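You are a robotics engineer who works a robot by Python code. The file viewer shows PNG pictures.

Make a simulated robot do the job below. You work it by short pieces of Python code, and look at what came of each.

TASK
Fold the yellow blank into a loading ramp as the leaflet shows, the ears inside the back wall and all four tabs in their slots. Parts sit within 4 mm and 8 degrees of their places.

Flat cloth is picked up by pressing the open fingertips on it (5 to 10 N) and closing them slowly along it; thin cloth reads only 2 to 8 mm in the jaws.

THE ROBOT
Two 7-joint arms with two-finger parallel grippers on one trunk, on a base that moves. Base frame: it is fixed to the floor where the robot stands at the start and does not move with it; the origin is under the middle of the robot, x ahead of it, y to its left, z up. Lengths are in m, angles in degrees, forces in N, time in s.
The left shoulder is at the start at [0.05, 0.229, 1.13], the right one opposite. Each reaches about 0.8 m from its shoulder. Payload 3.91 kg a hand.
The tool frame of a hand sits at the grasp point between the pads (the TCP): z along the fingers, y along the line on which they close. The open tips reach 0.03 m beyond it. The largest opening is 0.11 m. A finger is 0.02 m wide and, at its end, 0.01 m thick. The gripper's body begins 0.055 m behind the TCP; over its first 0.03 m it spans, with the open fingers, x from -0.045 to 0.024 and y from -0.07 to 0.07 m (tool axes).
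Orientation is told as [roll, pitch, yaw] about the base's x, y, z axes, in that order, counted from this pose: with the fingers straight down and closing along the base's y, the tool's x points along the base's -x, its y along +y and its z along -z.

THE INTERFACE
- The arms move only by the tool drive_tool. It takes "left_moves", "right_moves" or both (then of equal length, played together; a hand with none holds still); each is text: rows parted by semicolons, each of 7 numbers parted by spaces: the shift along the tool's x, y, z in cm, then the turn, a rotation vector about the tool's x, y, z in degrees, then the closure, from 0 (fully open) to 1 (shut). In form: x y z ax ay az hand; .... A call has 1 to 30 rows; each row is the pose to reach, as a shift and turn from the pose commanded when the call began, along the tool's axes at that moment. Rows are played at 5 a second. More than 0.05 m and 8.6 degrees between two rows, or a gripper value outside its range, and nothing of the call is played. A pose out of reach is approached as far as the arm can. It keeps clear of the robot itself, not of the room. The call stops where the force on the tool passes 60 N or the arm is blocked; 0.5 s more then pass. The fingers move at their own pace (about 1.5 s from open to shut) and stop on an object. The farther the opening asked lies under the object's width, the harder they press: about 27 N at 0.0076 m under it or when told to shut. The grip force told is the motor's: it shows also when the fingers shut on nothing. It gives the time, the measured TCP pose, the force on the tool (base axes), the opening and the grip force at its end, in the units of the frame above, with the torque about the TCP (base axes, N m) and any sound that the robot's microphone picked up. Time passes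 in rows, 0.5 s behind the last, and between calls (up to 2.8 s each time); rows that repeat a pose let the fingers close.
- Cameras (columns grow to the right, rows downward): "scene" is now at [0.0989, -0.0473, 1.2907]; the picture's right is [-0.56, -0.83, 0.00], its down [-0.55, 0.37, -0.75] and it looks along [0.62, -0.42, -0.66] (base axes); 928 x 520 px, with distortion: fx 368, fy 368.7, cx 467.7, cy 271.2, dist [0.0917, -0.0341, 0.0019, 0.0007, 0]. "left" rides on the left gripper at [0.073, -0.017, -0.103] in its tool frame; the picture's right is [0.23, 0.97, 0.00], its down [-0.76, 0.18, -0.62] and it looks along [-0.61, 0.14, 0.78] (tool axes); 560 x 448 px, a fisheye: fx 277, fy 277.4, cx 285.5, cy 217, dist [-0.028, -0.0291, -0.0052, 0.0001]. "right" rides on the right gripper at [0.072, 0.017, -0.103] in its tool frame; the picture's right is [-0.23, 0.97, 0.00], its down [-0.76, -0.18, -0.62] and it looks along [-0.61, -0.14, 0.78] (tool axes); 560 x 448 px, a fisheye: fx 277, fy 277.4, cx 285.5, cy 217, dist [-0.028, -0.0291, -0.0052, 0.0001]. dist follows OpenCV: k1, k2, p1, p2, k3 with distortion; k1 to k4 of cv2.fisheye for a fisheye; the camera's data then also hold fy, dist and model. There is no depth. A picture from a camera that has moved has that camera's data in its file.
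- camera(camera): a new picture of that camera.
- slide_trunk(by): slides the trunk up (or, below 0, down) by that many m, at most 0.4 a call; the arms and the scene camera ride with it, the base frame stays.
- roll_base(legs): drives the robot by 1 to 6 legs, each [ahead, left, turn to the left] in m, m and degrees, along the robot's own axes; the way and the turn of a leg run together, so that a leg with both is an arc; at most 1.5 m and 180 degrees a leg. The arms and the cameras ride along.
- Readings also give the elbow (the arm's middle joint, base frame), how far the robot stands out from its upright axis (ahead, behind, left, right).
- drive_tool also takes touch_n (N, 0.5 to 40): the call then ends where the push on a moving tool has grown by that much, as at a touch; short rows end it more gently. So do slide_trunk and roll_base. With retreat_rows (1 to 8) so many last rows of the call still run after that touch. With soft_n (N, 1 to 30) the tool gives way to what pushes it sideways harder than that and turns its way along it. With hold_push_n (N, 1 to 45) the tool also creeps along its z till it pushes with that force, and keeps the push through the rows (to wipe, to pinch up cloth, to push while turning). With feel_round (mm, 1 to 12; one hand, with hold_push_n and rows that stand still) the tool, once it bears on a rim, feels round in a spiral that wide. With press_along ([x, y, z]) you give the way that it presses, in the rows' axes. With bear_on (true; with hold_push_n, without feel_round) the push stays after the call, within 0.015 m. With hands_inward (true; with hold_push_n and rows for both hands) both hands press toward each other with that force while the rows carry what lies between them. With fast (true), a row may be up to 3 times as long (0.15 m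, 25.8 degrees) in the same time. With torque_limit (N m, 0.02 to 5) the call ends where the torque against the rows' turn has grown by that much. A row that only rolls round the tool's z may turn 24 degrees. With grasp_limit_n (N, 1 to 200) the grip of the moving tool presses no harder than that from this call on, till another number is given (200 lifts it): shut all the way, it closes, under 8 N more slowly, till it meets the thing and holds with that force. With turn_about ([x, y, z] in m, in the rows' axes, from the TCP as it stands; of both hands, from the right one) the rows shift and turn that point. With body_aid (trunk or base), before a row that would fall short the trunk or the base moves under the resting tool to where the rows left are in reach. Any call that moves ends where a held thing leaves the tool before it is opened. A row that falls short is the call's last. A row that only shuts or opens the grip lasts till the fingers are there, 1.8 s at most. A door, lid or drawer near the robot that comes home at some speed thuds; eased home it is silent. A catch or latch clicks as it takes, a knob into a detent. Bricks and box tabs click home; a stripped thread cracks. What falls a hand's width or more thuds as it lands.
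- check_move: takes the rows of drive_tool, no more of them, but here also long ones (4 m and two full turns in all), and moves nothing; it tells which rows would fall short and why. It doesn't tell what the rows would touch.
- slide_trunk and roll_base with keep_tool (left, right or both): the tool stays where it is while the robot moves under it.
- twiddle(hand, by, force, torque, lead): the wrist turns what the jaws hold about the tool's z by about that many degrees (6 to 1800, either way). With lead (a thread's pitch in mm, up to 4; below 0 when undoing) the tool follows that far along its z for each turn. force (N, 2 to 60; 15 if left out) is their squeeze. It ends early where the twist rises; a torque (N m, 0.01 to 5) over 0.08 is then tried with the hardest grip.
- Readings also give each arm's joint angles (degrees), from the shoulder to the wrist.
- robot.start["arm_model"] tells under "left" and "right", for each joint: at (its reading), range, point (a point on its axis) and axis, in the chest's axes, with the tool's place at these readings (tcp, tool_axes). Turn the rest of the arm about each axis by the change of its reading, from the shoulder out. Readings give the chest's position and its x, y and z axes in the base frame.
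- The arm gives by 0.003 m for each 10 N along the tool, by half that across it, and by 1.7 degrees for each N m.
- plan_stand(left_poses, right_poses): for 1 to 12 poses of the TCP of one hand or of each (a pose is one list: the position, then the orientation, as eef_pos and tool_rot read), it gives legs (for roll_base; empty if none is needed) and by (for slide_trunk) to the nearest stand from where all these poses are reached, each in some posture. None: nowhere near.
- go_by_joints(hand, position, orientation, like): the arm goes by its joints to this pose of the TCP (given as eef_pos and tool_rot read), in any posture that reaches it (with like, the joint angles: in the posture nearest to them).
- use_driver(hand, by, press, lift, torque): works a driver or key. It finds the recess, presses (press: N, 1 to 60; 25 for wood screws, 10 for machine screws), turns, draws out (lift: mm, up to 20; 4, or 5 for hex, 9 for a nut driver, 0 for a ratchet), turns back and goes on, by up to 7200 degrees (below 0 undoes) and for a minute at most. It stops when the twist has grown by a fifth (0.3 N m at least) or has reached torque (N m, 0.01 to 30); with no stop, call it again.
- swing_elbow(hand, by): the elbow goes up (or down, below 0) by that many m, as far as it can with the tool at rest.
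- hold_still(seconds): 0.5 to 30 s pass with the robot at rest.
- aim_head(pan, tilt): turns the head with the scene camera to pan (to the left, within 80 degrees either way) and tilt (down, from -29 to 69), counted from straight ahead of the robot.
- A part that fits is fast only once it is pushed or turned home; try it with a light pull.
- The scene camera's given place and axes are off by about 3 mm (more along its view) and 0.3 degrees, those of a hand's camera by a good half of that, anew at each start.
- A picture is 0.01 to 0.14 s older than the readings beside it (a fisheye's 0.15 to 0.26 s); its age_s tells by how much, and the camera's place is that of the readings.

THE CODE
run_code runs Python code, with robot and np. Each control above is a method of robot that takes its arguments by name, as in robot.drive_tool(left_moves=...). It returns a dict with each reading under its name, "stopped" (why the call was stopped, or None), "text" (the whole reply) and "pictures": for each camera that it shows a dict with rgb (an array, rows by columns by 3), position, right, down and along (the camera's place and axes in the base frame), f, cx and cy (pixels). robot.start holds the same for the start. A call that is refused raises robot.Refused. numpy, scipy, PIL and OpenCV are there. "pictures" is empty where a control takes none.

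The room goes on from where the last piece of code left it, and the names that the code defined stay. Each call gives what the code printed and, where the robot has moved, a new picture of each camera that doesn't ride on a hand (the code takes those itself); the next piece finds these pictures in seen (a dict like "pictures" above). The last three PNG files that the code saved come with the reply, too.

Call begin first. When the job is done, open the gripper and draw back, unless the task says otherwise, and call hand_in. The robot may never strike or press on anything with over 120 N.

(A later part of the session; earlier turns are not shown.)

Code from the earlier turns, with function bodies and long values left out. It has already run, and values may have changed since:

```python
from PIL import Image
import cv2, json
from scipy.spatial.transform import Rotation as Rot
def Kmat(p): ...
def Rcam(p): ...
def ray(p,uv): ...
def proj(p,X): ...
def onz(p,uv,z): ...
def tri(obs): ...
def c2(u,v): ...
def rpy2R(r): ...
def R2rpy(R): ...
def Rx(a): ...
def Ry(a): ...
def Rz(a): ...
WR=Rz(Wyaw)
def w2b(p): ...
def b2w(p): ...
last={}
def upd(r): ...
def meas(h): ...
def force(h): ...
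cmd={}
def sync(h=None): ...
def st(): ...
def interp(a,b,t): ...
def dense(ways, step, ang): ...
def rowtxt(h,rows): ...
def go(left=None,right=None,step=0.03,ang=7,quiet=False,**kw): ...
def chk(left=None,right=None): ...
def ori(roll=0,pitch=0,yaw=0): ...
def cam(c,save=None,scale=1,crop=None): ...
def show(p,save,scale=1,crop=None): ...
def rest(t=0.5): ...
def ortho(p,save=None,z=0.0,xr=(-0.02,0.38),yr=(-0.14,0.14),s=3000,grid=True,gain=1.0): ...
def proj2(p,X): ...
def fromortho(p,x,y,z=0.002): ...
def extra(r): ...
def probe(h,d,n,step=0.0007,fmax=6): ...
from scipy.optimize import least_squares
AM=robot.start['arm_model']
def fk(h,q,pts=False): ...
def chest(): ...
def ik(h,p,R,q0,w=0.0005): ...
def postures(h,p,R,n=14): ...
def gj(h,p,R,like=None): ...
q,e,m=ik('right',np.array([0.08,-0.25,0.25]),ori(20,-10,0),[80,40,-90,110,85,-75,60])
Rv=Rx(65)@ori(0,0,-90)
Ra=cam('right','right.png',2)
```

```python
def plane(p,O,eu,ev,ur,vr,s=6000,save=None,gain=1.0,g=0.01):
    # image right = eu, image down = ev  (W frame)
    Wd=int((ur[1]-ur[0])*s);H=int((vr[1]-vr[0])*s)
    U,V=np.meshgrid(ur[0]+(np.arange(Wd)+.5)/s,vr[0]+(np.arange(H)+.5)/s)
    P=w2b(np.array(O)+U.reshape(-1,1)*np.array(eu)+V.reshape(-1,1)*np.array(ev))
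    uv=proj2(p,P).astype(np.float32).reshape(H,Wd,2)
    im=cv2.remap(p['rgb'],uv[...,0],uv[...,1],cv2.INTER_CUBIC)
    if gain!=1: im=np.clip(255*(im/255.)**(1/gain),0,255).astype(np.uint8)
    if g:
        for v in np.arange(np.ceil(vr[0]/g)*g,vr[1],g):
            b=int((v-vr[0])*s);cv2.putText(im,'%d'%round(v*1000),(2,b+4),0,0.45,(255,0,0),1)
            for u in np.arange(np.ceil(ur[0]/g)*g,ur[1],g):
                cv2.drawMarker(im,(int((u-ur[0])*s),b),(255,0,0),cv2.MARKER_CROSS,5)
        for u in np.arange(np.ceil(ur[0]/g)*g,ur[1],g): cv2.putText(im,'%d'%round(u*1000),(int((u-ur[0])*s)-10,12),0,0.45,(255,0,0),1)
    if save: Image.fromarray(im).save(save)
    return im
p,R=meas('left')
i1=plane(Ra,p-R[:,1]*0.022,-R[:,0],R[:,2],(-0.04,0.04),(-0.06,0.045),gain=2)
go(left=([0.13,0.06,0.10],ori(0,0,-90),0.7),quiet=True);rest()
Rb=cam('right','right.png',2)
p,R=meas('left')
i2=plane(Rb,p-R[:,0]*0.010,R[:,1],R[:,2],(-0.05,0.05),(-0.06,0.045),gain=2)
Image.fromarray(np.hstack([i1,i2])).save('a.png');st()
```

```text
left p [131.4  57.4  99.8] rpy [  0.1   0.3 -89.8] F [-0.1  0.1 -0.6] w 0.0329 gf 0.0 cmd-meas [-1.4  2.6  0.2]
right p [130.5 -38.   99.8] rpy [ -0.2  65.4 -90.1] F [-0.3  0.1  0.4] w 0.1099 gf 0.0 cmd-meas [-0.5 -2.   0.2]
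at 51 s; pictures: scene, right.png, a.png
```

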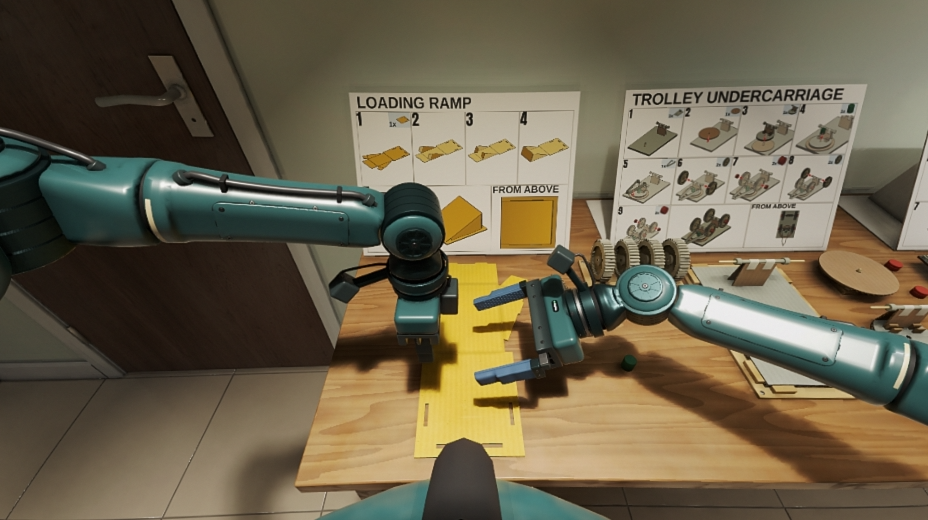

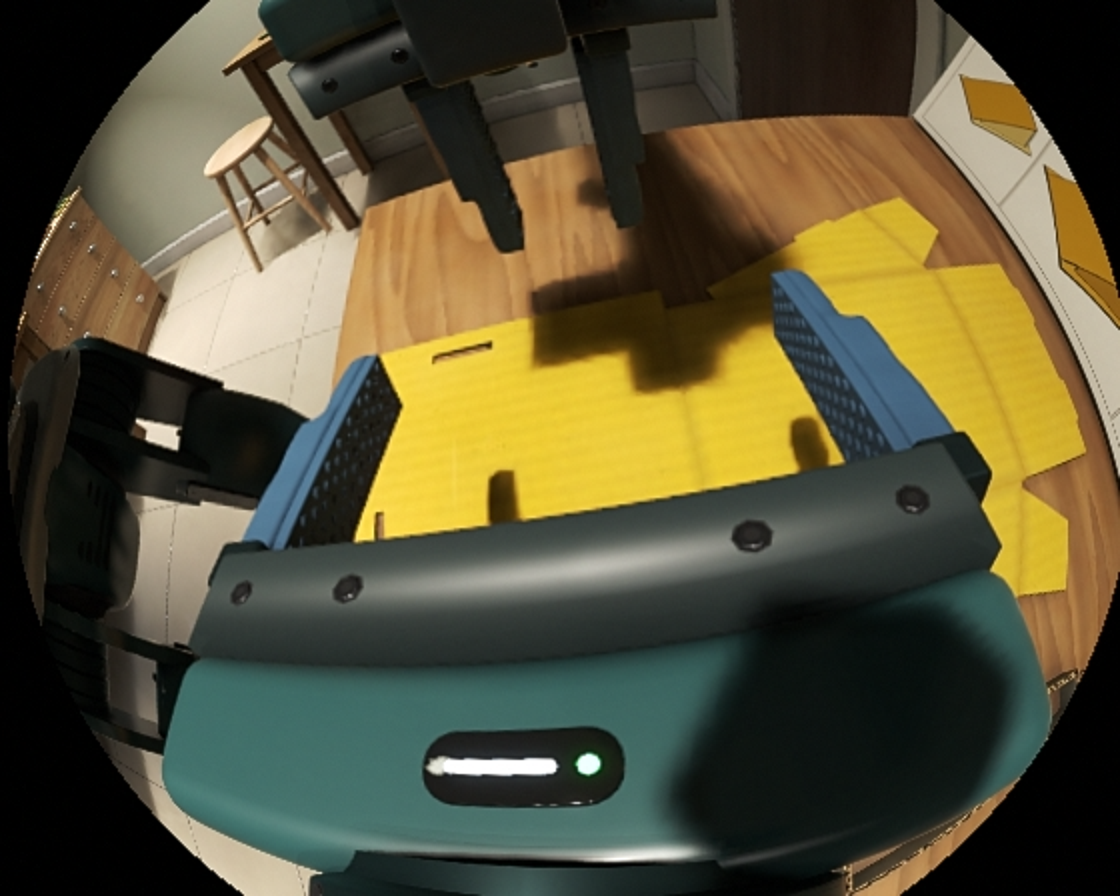

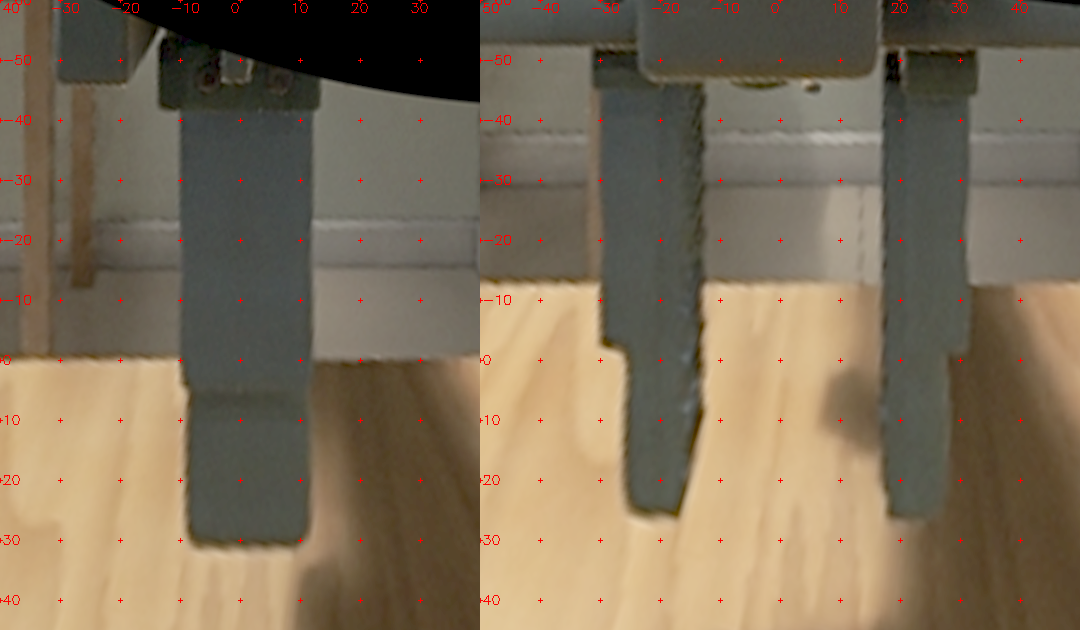

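```python
def at(X,R,c,g=None): return (np.array(X,float)-R@np.array(c,float),R,g)
def pt(h,c): 
    p,R=meas(h); return p+R@np.array(c,float)
def settle(h):
    # in free air: take the measured pose as the commanded one
    rest(); sync(h)
def press(h,n,d=(0,0,-1),rows=6,bear=True):
    a=cmd[h][1].T@np.array(d,float)
    kw=dict(hold_push_n=n,press_along=[float(x) for x in a])
    if bear: kw['bear_on']=True
    r=go(**{h:[(None,)]*rows},quiet=True,**kw); sync(h); return r
settle('left');settle('right')
go(left=[([0.16,0.14,0.12],ori(0,0,-40),0.55),([0.24,0.14,0.10],ori(0,0,21),0.55)],quiet=True)
RH=Rx(45)@ori(0,0,-90); cH=(-0.009,0,0.029)
chk(right=[at([0.20,-0.03,0.07],RH,cH),at([0.278,-0.008,0.02],RH,cH)])
go(right=[at([0.20,-0.03,0.07],RH,cH,1),at([0.278,-0.008,0.03],RH,cH,1)],quiet=True)
settle('right')
go(right=at([0.278,-0.008,0.010],RH,cH,1),quiet=True)
go(right=at([0.278,-0.008,-0.003],RH,cH,1),step=0.002,touch_n=3)
print(pt('right',cH))
r=press('right',12);st();print(pt('right',cH))
Ra=cam('right','right.png',2)
```

```text
every row is in reach
>> ["stopped in row 5 (right hand): the force on the tool changed by as much as was asked; the commanded pose now lies on the row's line, as far along as the tool got"]
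STOPPED stopped in row 5 (right hand): the force on the tool changed by as much as was asked; the commanded pose now lies on the row's line, as far along as the tool got
left p [240.1 140.9  99.6] rpy [-0.2  0.1 20.8] F [0.2 0.1 0.5] w 0.0487 gf 0.1 cmd-meas [-0.1 -0.9  0.4]
right p [277.4 -21.8  30.5] rpy [  0.   45.3 -90.1] F [0.9 0.9 0.1] w 0.0 gf 21.3 cmd-meas [0. 0. 0.]
[ 0.2774 -0.0075  0.0037]
left p [239.8 140.1 100.7] rpy [-0.2  0.1 20.8] F [ 0.3 -0.1  0.5] w 0.0487 gf 0.0 cmd-meas [ 0.2 -0.1 -0.7]
right p [278.7 -21.7  30.7] rpy [  0.6  46.  -89.7] F [ 0.2  0.5 12.6] w 0.0 gf 21.4 cmd-meas [0. 0. 0.]
[ 0.2789 -0.0071  0.0041]
at 62 s; pictures: scene, right.png
```

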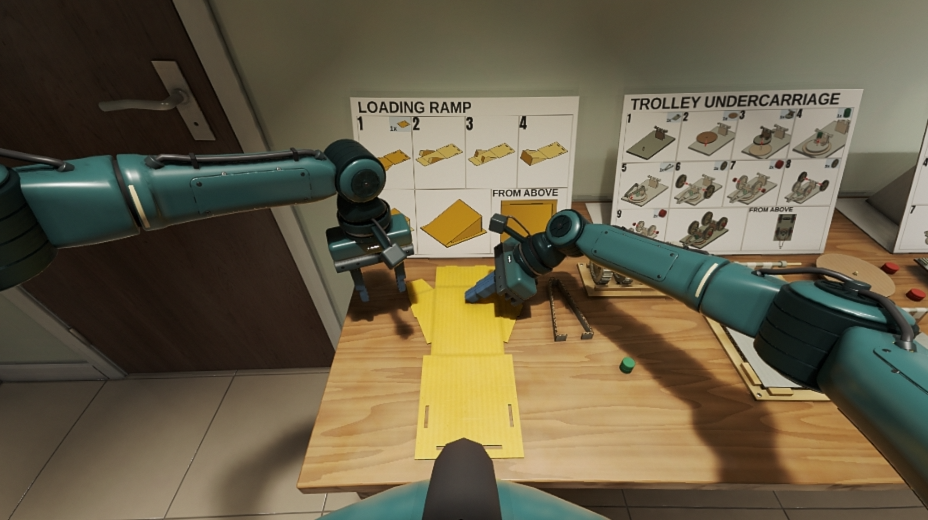

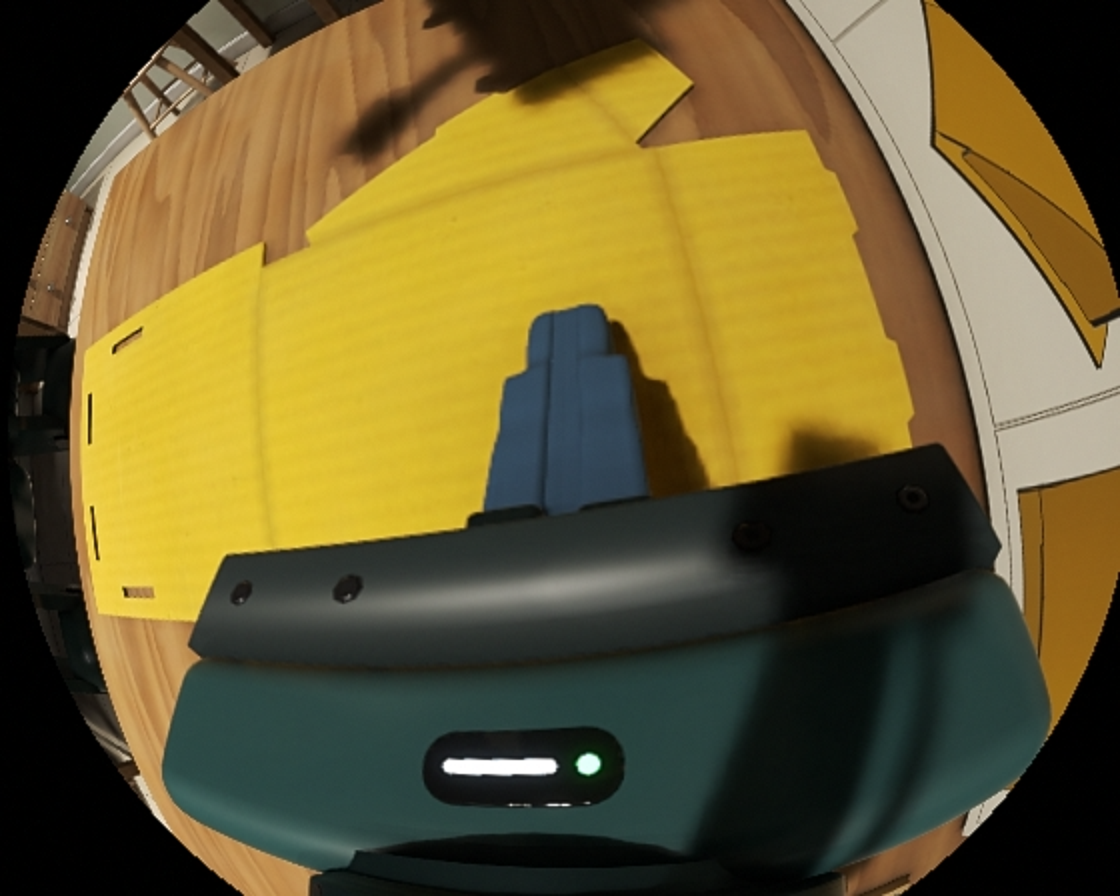

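```python
RL=ori(-4,0,21); cL=(0,0.0245,0.03)
nL=np.array([np.sin(np.radians(21)),-np.cos(np.radians(21)),0])
E=np.array([0.281,0.104,0])
go(left=at(E-nL*0.008+[0,0,0.03],RL,cL),quiet=True); settle('left')
go(left=at(E-nL*0.008+[0,0,0.008],RL,cL),quiet=True)
go(left=at(E-nL*0.008+[0,0,-0.004],RL,cL),step=0.001,touch_n=2.5)
print(pt('left',cL))
La=cam('left','left.png',2);Ra=cam('right','right.png',2)
```

```text
>> ["stopped in row 10 (left hand): the force on the tool changed by as much as was asked; the commanded pose now lies on the row's line, as far along as the tool got"]
STOPPED stopped in row 10 (left hand): the force on the tool changed by as much as was asked; the commanded pose now lies on the row's line, as far along as the tool got
left p [288.1  91.8  31.8] rpy [-4.2  0.4 20.8] F [1.7 0.5 1.5] w 0.0487 gf 0.1 cmd-meas [0. 0. 0.]
right p [278.4 -21.5  30.7] rpy [  0.6  46.  -89.8] F [-0.8  0.2 12. ] w 0.0 gf 21.3 cmd-meas [ 0.3 -0.2  0. ]
[0.28   0.1125 0.0001]
at 67 s; pictures: scene, left.png, right.png
```

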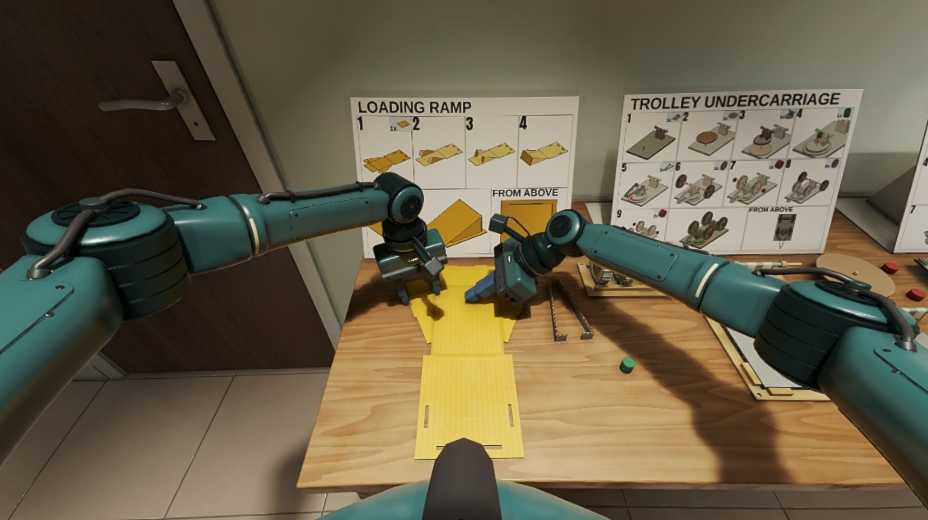

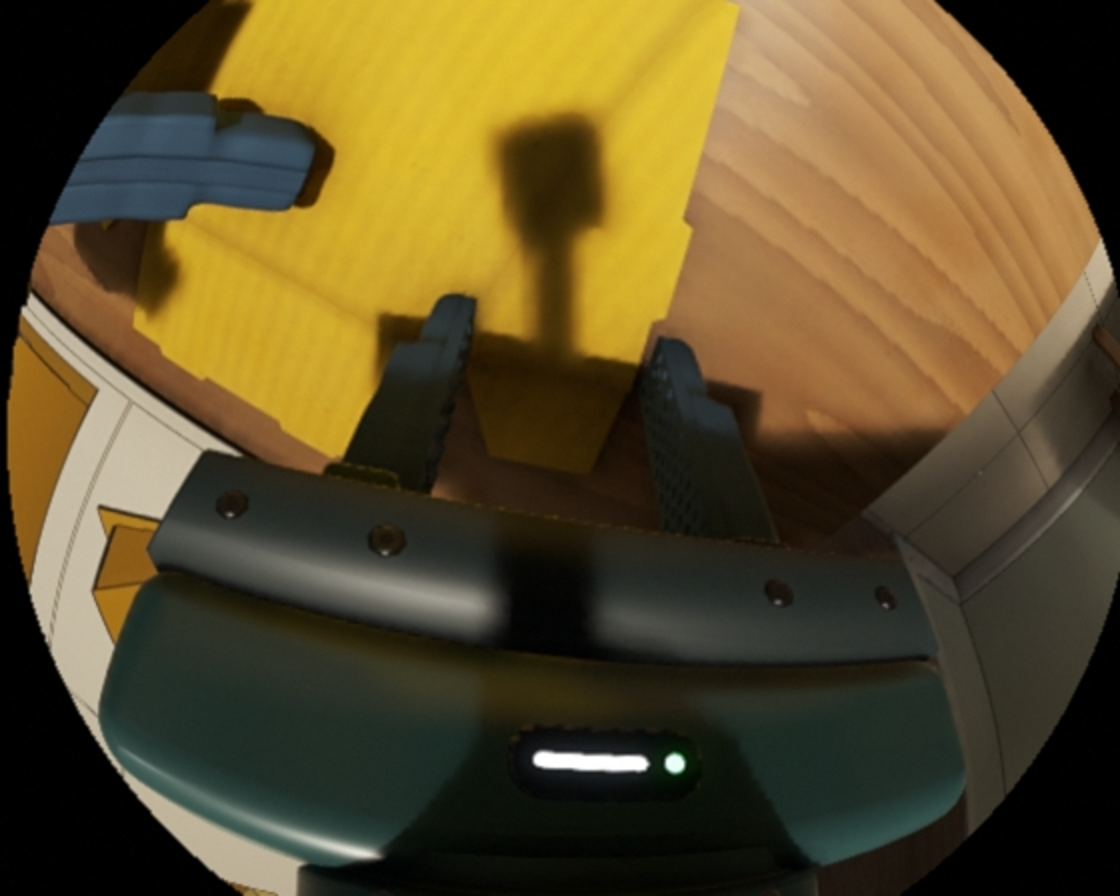

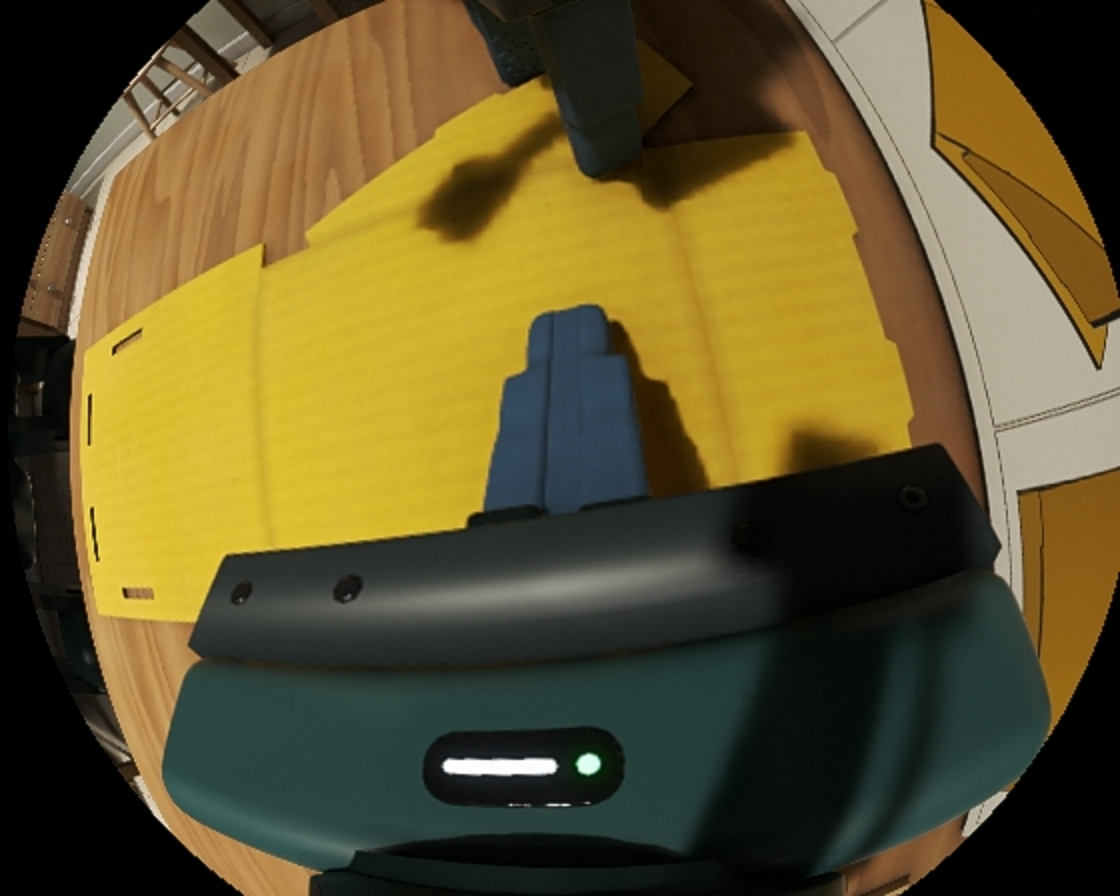

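```python
p,R=cmd['left']
go(left=[(p+[0,0,0.0008],)]*3)
print(pt('left',cL))
p,R=cmd['left']
go(left=(p+nL*0.013,),step=0.001,touch_n=3)
print(pt('left',cL))
La=cam('left','left.png',2)
```

```text
left p [288.1  91.   33.6] rpy [-4.3  0.5 20.8] F [ 0.3 -0.2  0.1] w 0.0487 gf 0.1 cmd-meas [ 0.   0.9 -1. ]
right p [278.4 -21.5  30.7] rpy [  0.6  46.  -89.8] F [-0.4  0.2 12.5] w 0.0 gf 21.4 cmd-meas [ 0.3 -0.2  0. ]
[0.2799 0.1116 0.0018]
>> ["stopped in row 6 (left hand): the force on the tool changed by as much as was asked; the commanded pose now lies on the row's line, as far along as the tool got"]
STOPPED stopped in row 6 (left hand): the force on the tool changed by as much as was asked; the commanded pose now lies on the row's line, as far along as the tool got
left p [288.5  88.   33.8] rpy [-4.2  0.5 20.9] F [-0.4  1.7  0.2] w 0.049 gf 0.8 cmd-meas [0. 0. 0.]
right p [278.4 -21.4  30.7] rpy [  0.6  46.  -89.8] F [-0.9  0.5 12.2] w 0.0 gf 21.2 cmd-meas [ 0.3 -0.3  0. ]
[0.2803 0.1086 0.0021]
at 69 s; pictures: scene, left.png
```

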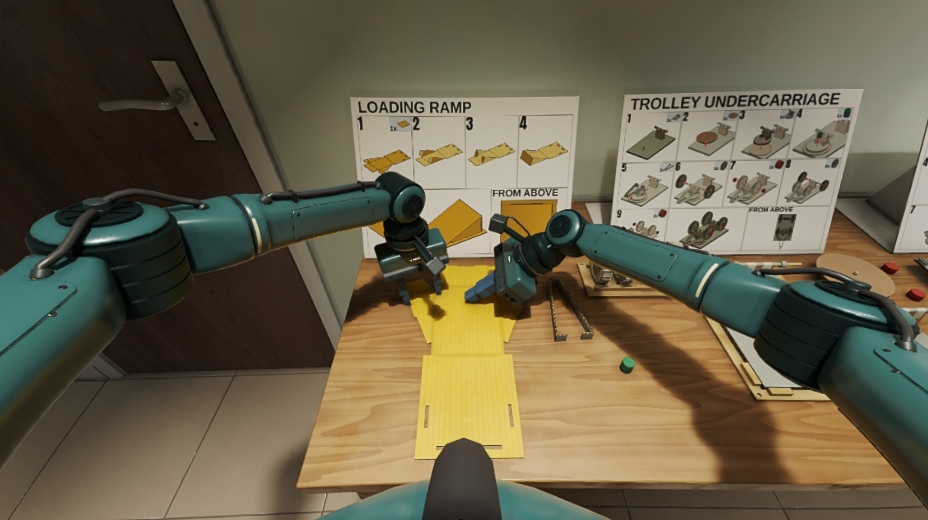

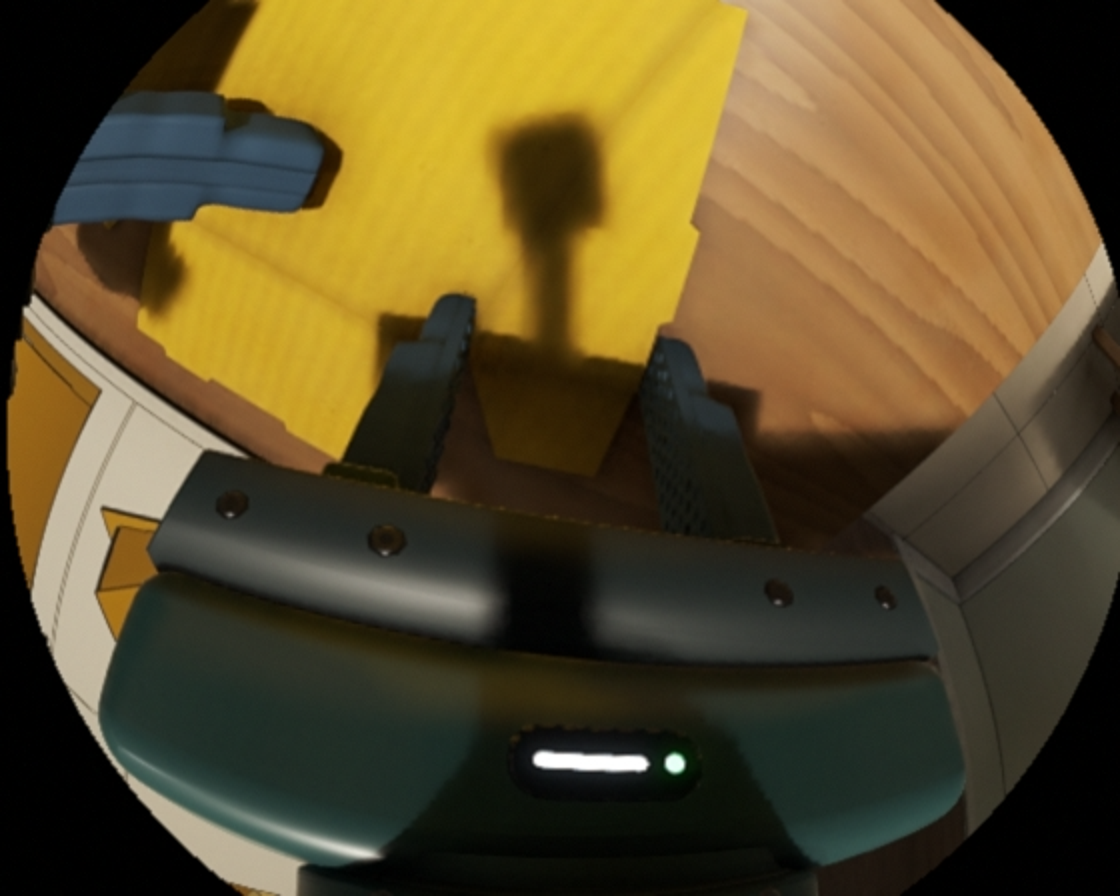

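```python
p,R=cmd['left']
go(left=[(p-nL*0.0015,),(p-nL*0.0015+[0,0,-0.0014],),(None,),(None,)],quiet=True);print(pt('left',cL),force('left'))
r=press('left',4,d=(0,-1,0),bear=False,rows=8);print(pt('left',cL),force('left'),force('right'))
X0=pt('left',cL)
def arcL(X0,hy,a,b,yaw):
    r=X0[1]-hy
    return at([X0[0],hy+r*np.cos(np.radians(a)),X0[2]+r*np.sin(np.radians(a))],ori(-b,0,yaw),cL)
if X0[2]<0.0015:
    ways=[arcL(X0,0.063,a,4+a*0.3,21) for a in np.linspace(1.5,24,16)]
    a=cmd['left'][1].T@np.array([0,-1,0.])
    go(left=ways,hold_push_n=4,press_along=[float(x) for x in a]);print(pt('left',cL))
La=cam('left','left.png',2);Ra=cam('right','right.png',2)
```

```text
[0.2809 0.1105 0.0006] [-1.5553 -0.3885  1.7   ]
[0.2809 0.1092 0.0004] [0.9993 3.4643 2.2   ] [ 0.1348  0.5673 11.6   ]
left p [287.3  67.4  54.1] rpy [-11.4  -0.2  21.1] F [-0.5  0.4  0.4] w 0.049 gf 0.2 cmd-meas [ 0.1 20.8 -0.7]
right p [278.4 -21.5  30.7] rpy [  0.7  46.  -89.8] F [-0.4  0.6 12.9] w 0.0 gf 21.1 cmd-meas [ 0.3 -0.2  0. ]
[0.2809 0.0843 0.0198]
at 76 s; pictures: scene, left.png, right.png
```

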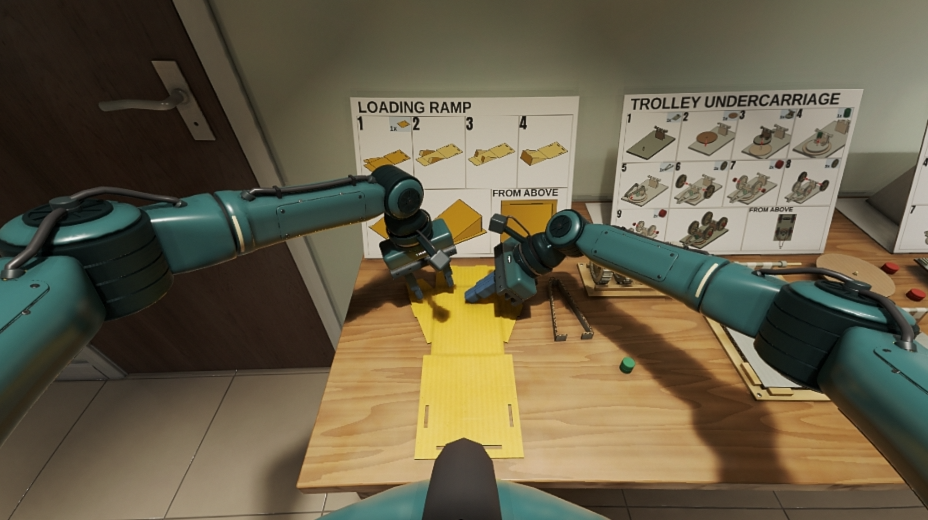

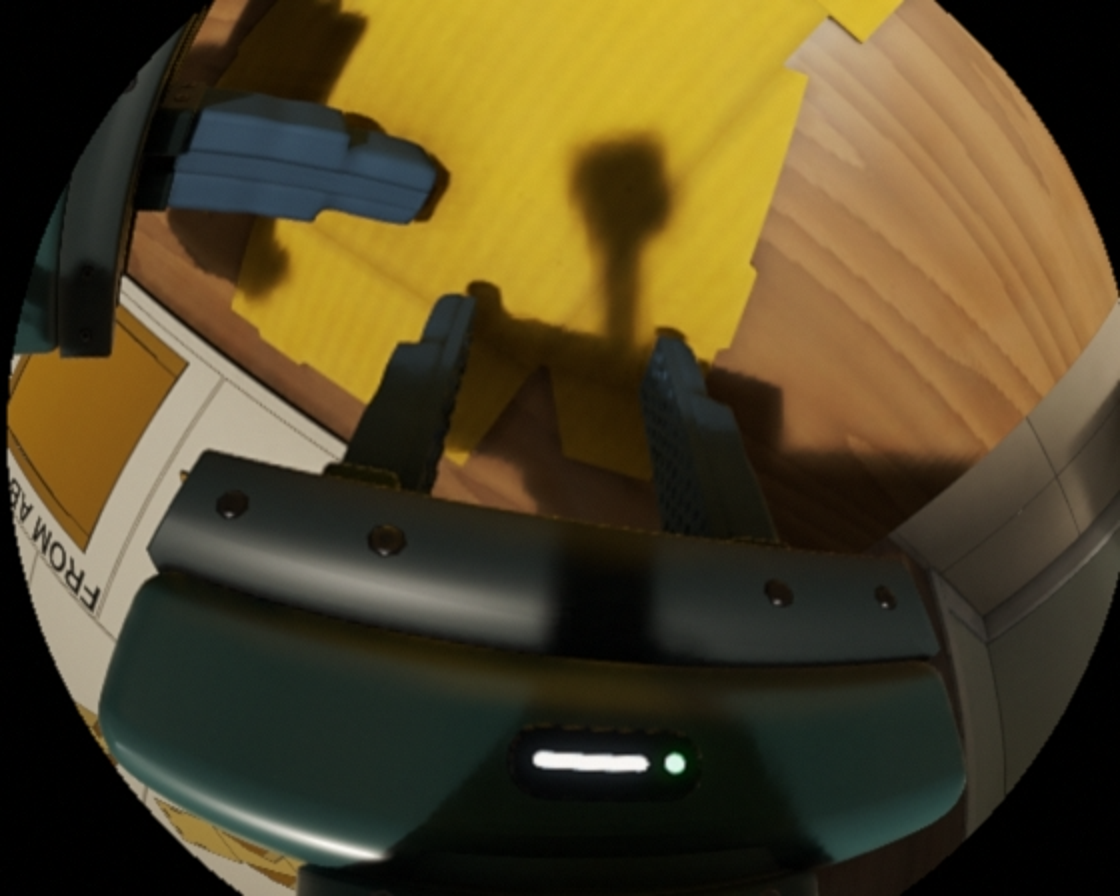

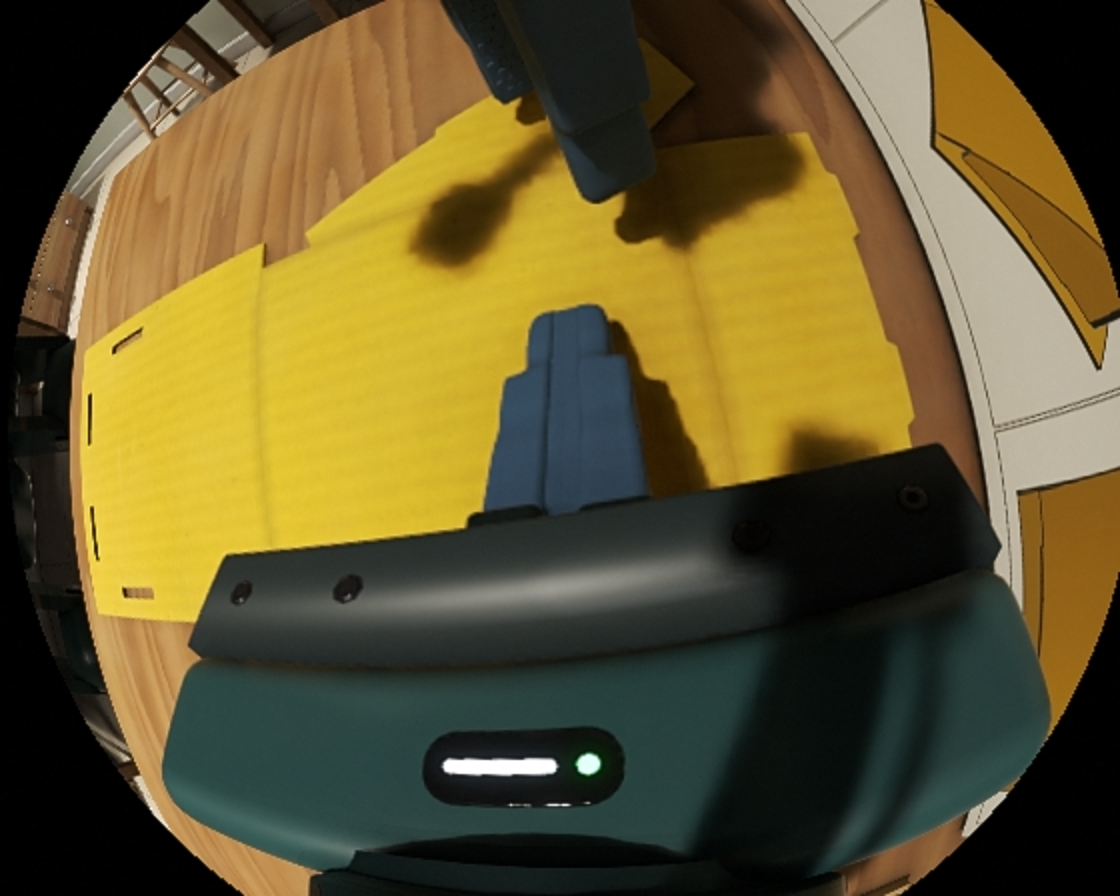

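```python
def fm(h,t=1.0):
    rest(t); return force(h)
def stepby(h,d,R=None,c=None,t=0.8):
    p,R0_=cmd[h]
    if R is not None: p=p+R0_@np.array(c)-R@np.array(c)
    go(**{h:[(p+np.array(d),R)]},quiet=True); F=fm(h,t)
    if c is not None: print('cmd',np.round((cmd[h][0]+cmd[h][1]@np.array(c))*1000,1),'meas',np.round(pt(h,c)*1000,1),'F',np.round(F,1),'gf',last[h+'_finger_force'])
    return F
settle('left')
go(left=[at([0.281,0.114,0.02],RL,cL),at([0.281,0.114,0.004],RL,cL)],quiet=True);stepby('left',[0,0,0],c=cL)
for i in range(10):
    F=stepby('left',[0,0,-0.0006],c=cL)
    if F[2]>1.0: break
```

```text
cmd [281. 114.   4.] meas [279.6 113.5   3.9] F [0.6 0.2 0.3] gf 0.1
cmd [281.  114.    3.4] meas [280.3 113.5   2.9] F [-0.1 -0.8  0. ] gf 0.1
cmd [281.  114.    2.8] meas [280.3 113.6   3. ] F [-0.9  0.1 -0.2] gf 0.1
cmd [281.  114.    2.2] meas [280.3 114.7   3.3] F [ 0.3  0.1 -0.9] gf 0.0
cmd [281.  114.    1.6] meas [280.3 114.7   3.4] F [ 0.2 -0.5 -0.2] gf 0.1
cmd [281. 114.   1.] meas [280.7 114.7   1.1] F [ 0.2 -0.4 -0.6] gf 0.1
cmd [281.  114.    0.4] meas [280.8 113.2   0.9] F [-0.7  0.3  1.9] gf 0.2
at 86 s; pictures: scene
```

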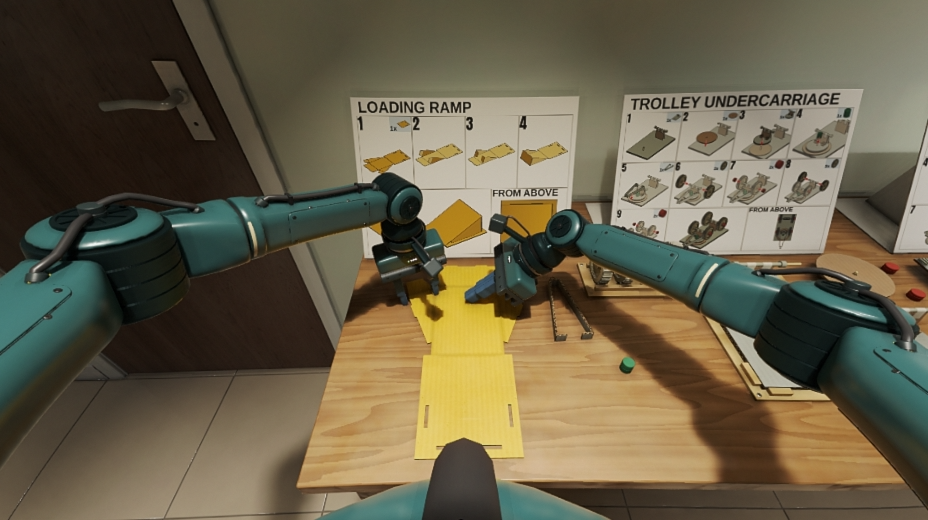

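```python
for i in range(10):
    F=stepby('left',[0,-0.001,0],c=cL)
    if F[1]>7: break
print(force('right'))
for i in range(5):
    F=stepby('left',[0,0,0.001],c=cL)
La=cam('left','left.png',2);Ra=cam('right','right.png',2)
```

```text
cmd [281.  113.    0.4] meas [280.7 113.4   0.7] F [1.  1.7 2. ] gf 0.5
cmd [281.  112.    0.4] meas [279.3 113.2   1. ] F [-1.1  0.2  1.6] gf 0.5
cmd [281.  111.    0.4] meas [279.8 111.5   0.9] F [-1.2  0.6  1.4] gf 0.1
cmd [281.  110.    0.4] meas [278.8 109.6   0.6] F [1.1 1.4 0.1] gf 0.8
cmd [281.  109.    0.4] meas [279.3 109.4   1.8] F [-0.5  1.2  2.6] gf 0.6
cmd [281.  108.    0.4] meas [279.8 108.9   0.2] F [2.3 0.4 1.2] gf 0.4
cmd [281.  107.    0.4] meas [279.9 108.6   0.2] F [-0.6  1.8  1.5] gf 1.4
cmd [281.  106.    0.4] meas [279.6 108.2   0.9] F [-1.3  3.7  1.3] gf 2.1
cmd [281.  105.    0.4] meas [279.6 108.    0.8] F [0.1 5.  2.1] gf 2.2
cmd [281.  104.    0.4] meas [280.4 107.9   1. ] F [-1.   6.5  1.7] gf 3.0
[ 0.7882 -0.1696 12.3   ]
cmd [281.  104.    1.4] meas [280.9 106.1   1.2] F [-0.1  5.5  0.1] gf 2.7
cmd [281.  104.    2.4] meas [279.5 106.1   2.1] F [ 1.5  3.7 -0.9] gf 2.5
cmd [281.  104.    3.4] meas [279.5 106.1   2.1] F [-0.5  3.8  0.4] gf 1.7
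cmd [281.  104.    4.4] meas [278.8 106.3   3.7] F [ 0.5  4.9 -0.2] gf 1.6
cmd [281.  104.    5.4] meas [281.  105.9   5.6] F [ 0.5  4.4 -1.1] gf 1.6
at 104 s; pictures: scene, left.png, right.png
```

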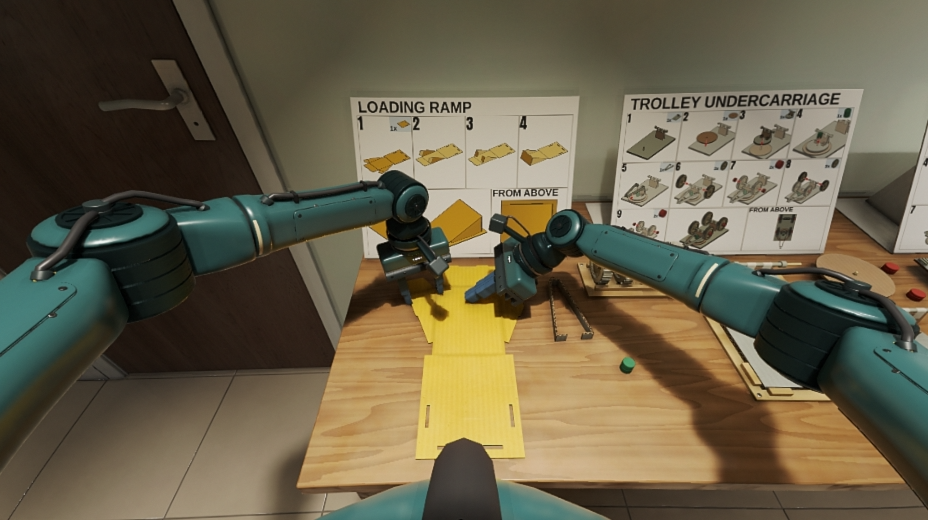

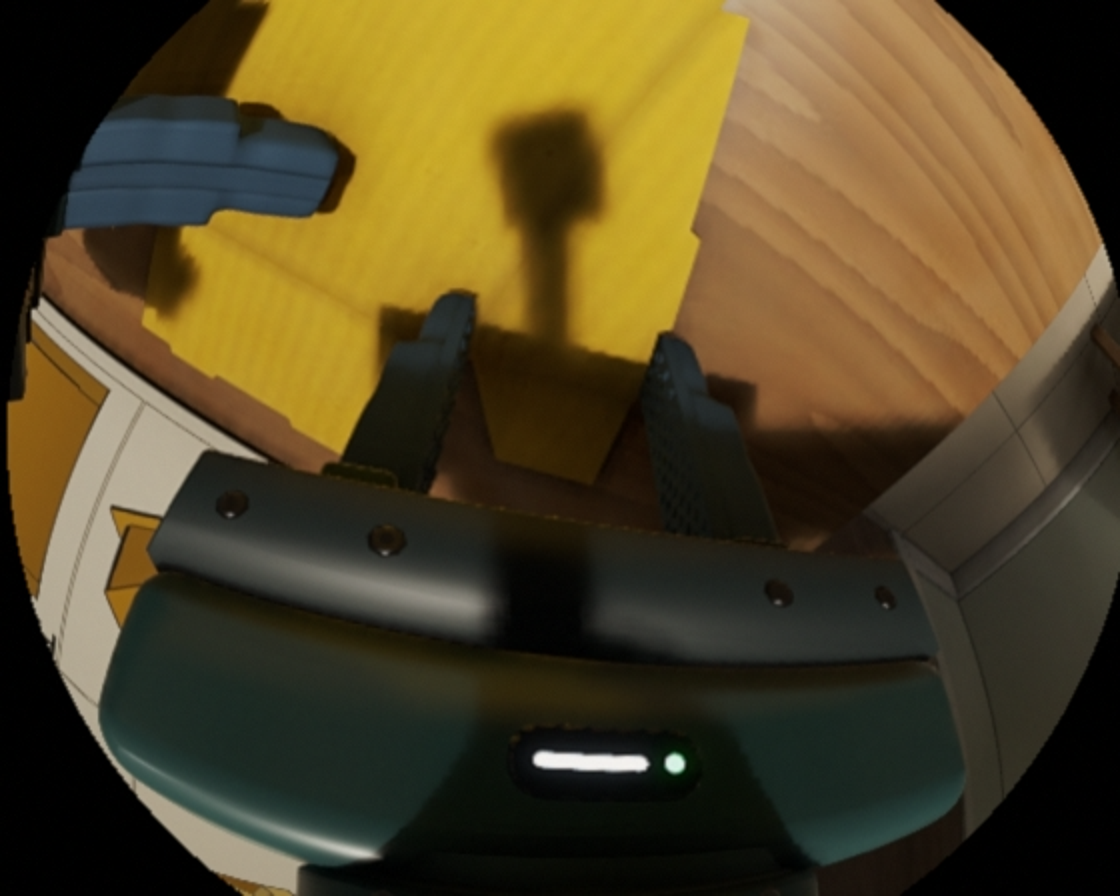

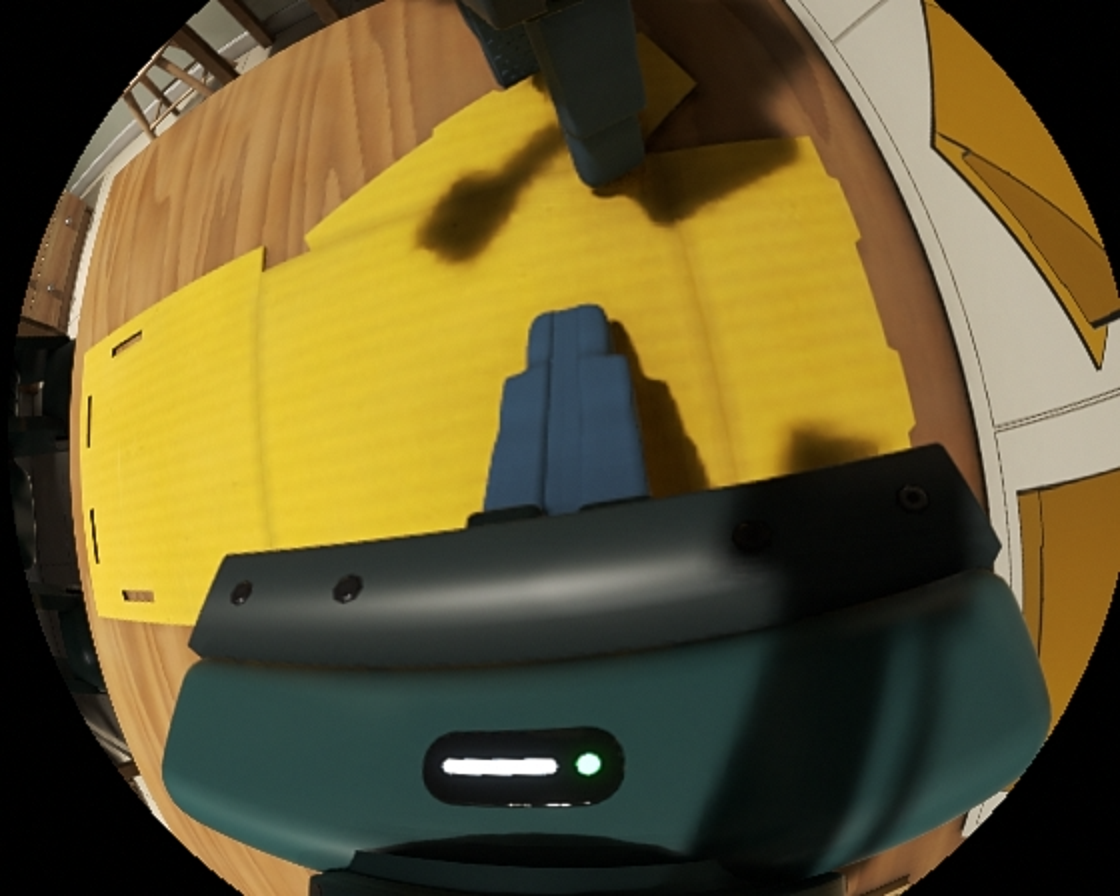

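```python
def cpt(h,c): return cmd[h][0]+cmd[h][1]@np.array(c)
hy=0.0615; rr=0.0425
for a in [11,15,19,23,27,31,35]:
    X=np.array([0.281,hy+rr*np.cos(np.radians(a)),0.0005+0.0445*np.sin(np.radians(a))])
    F=stepby('left',X-cpt('left',cL),R=ori(-4-max(0,a-15)*0.6,0,21),c=cL,t=0.5)
La=cam('left','left.png',2);Ra=cam('right','right.png',2)
```

```text
cmd [281.  103.2   9. ] meas [280.1 105.7   8.6] F [ 0.2  4.9 -0.8] gf 1.8
cmd [281.  102.6  12. ] meas [280.1 104.9  11.6] F [ 0.1  4.7 -1.1] gf 2.1
cmd [281.  101.7  15. ] meas [278.6 102.1  13.7] F [ 0.9 -0.3  0.3] gf 0.0
cmd [281.  100.6  17.9] meas [279.5 102.8  17.2] F [-0.7  0.1  0.1] gf 0.1
cmd [281.   99.4  20.7] meas [279.   98.8  19.6] F [ 0.2 -0.7  0.3] gf 0.1
cmd [281.   97.9  23.4] meas [279.2  96.8  22.6] F [-0.4 -0.4  0.4] gf 0.1
cmd [281.   96.3  26. ] meas [279.7  96.4  26.5] F [0.4 0.  0.4] gf 0.1
at 113 s; pictures: scene, left.png, right.png
```

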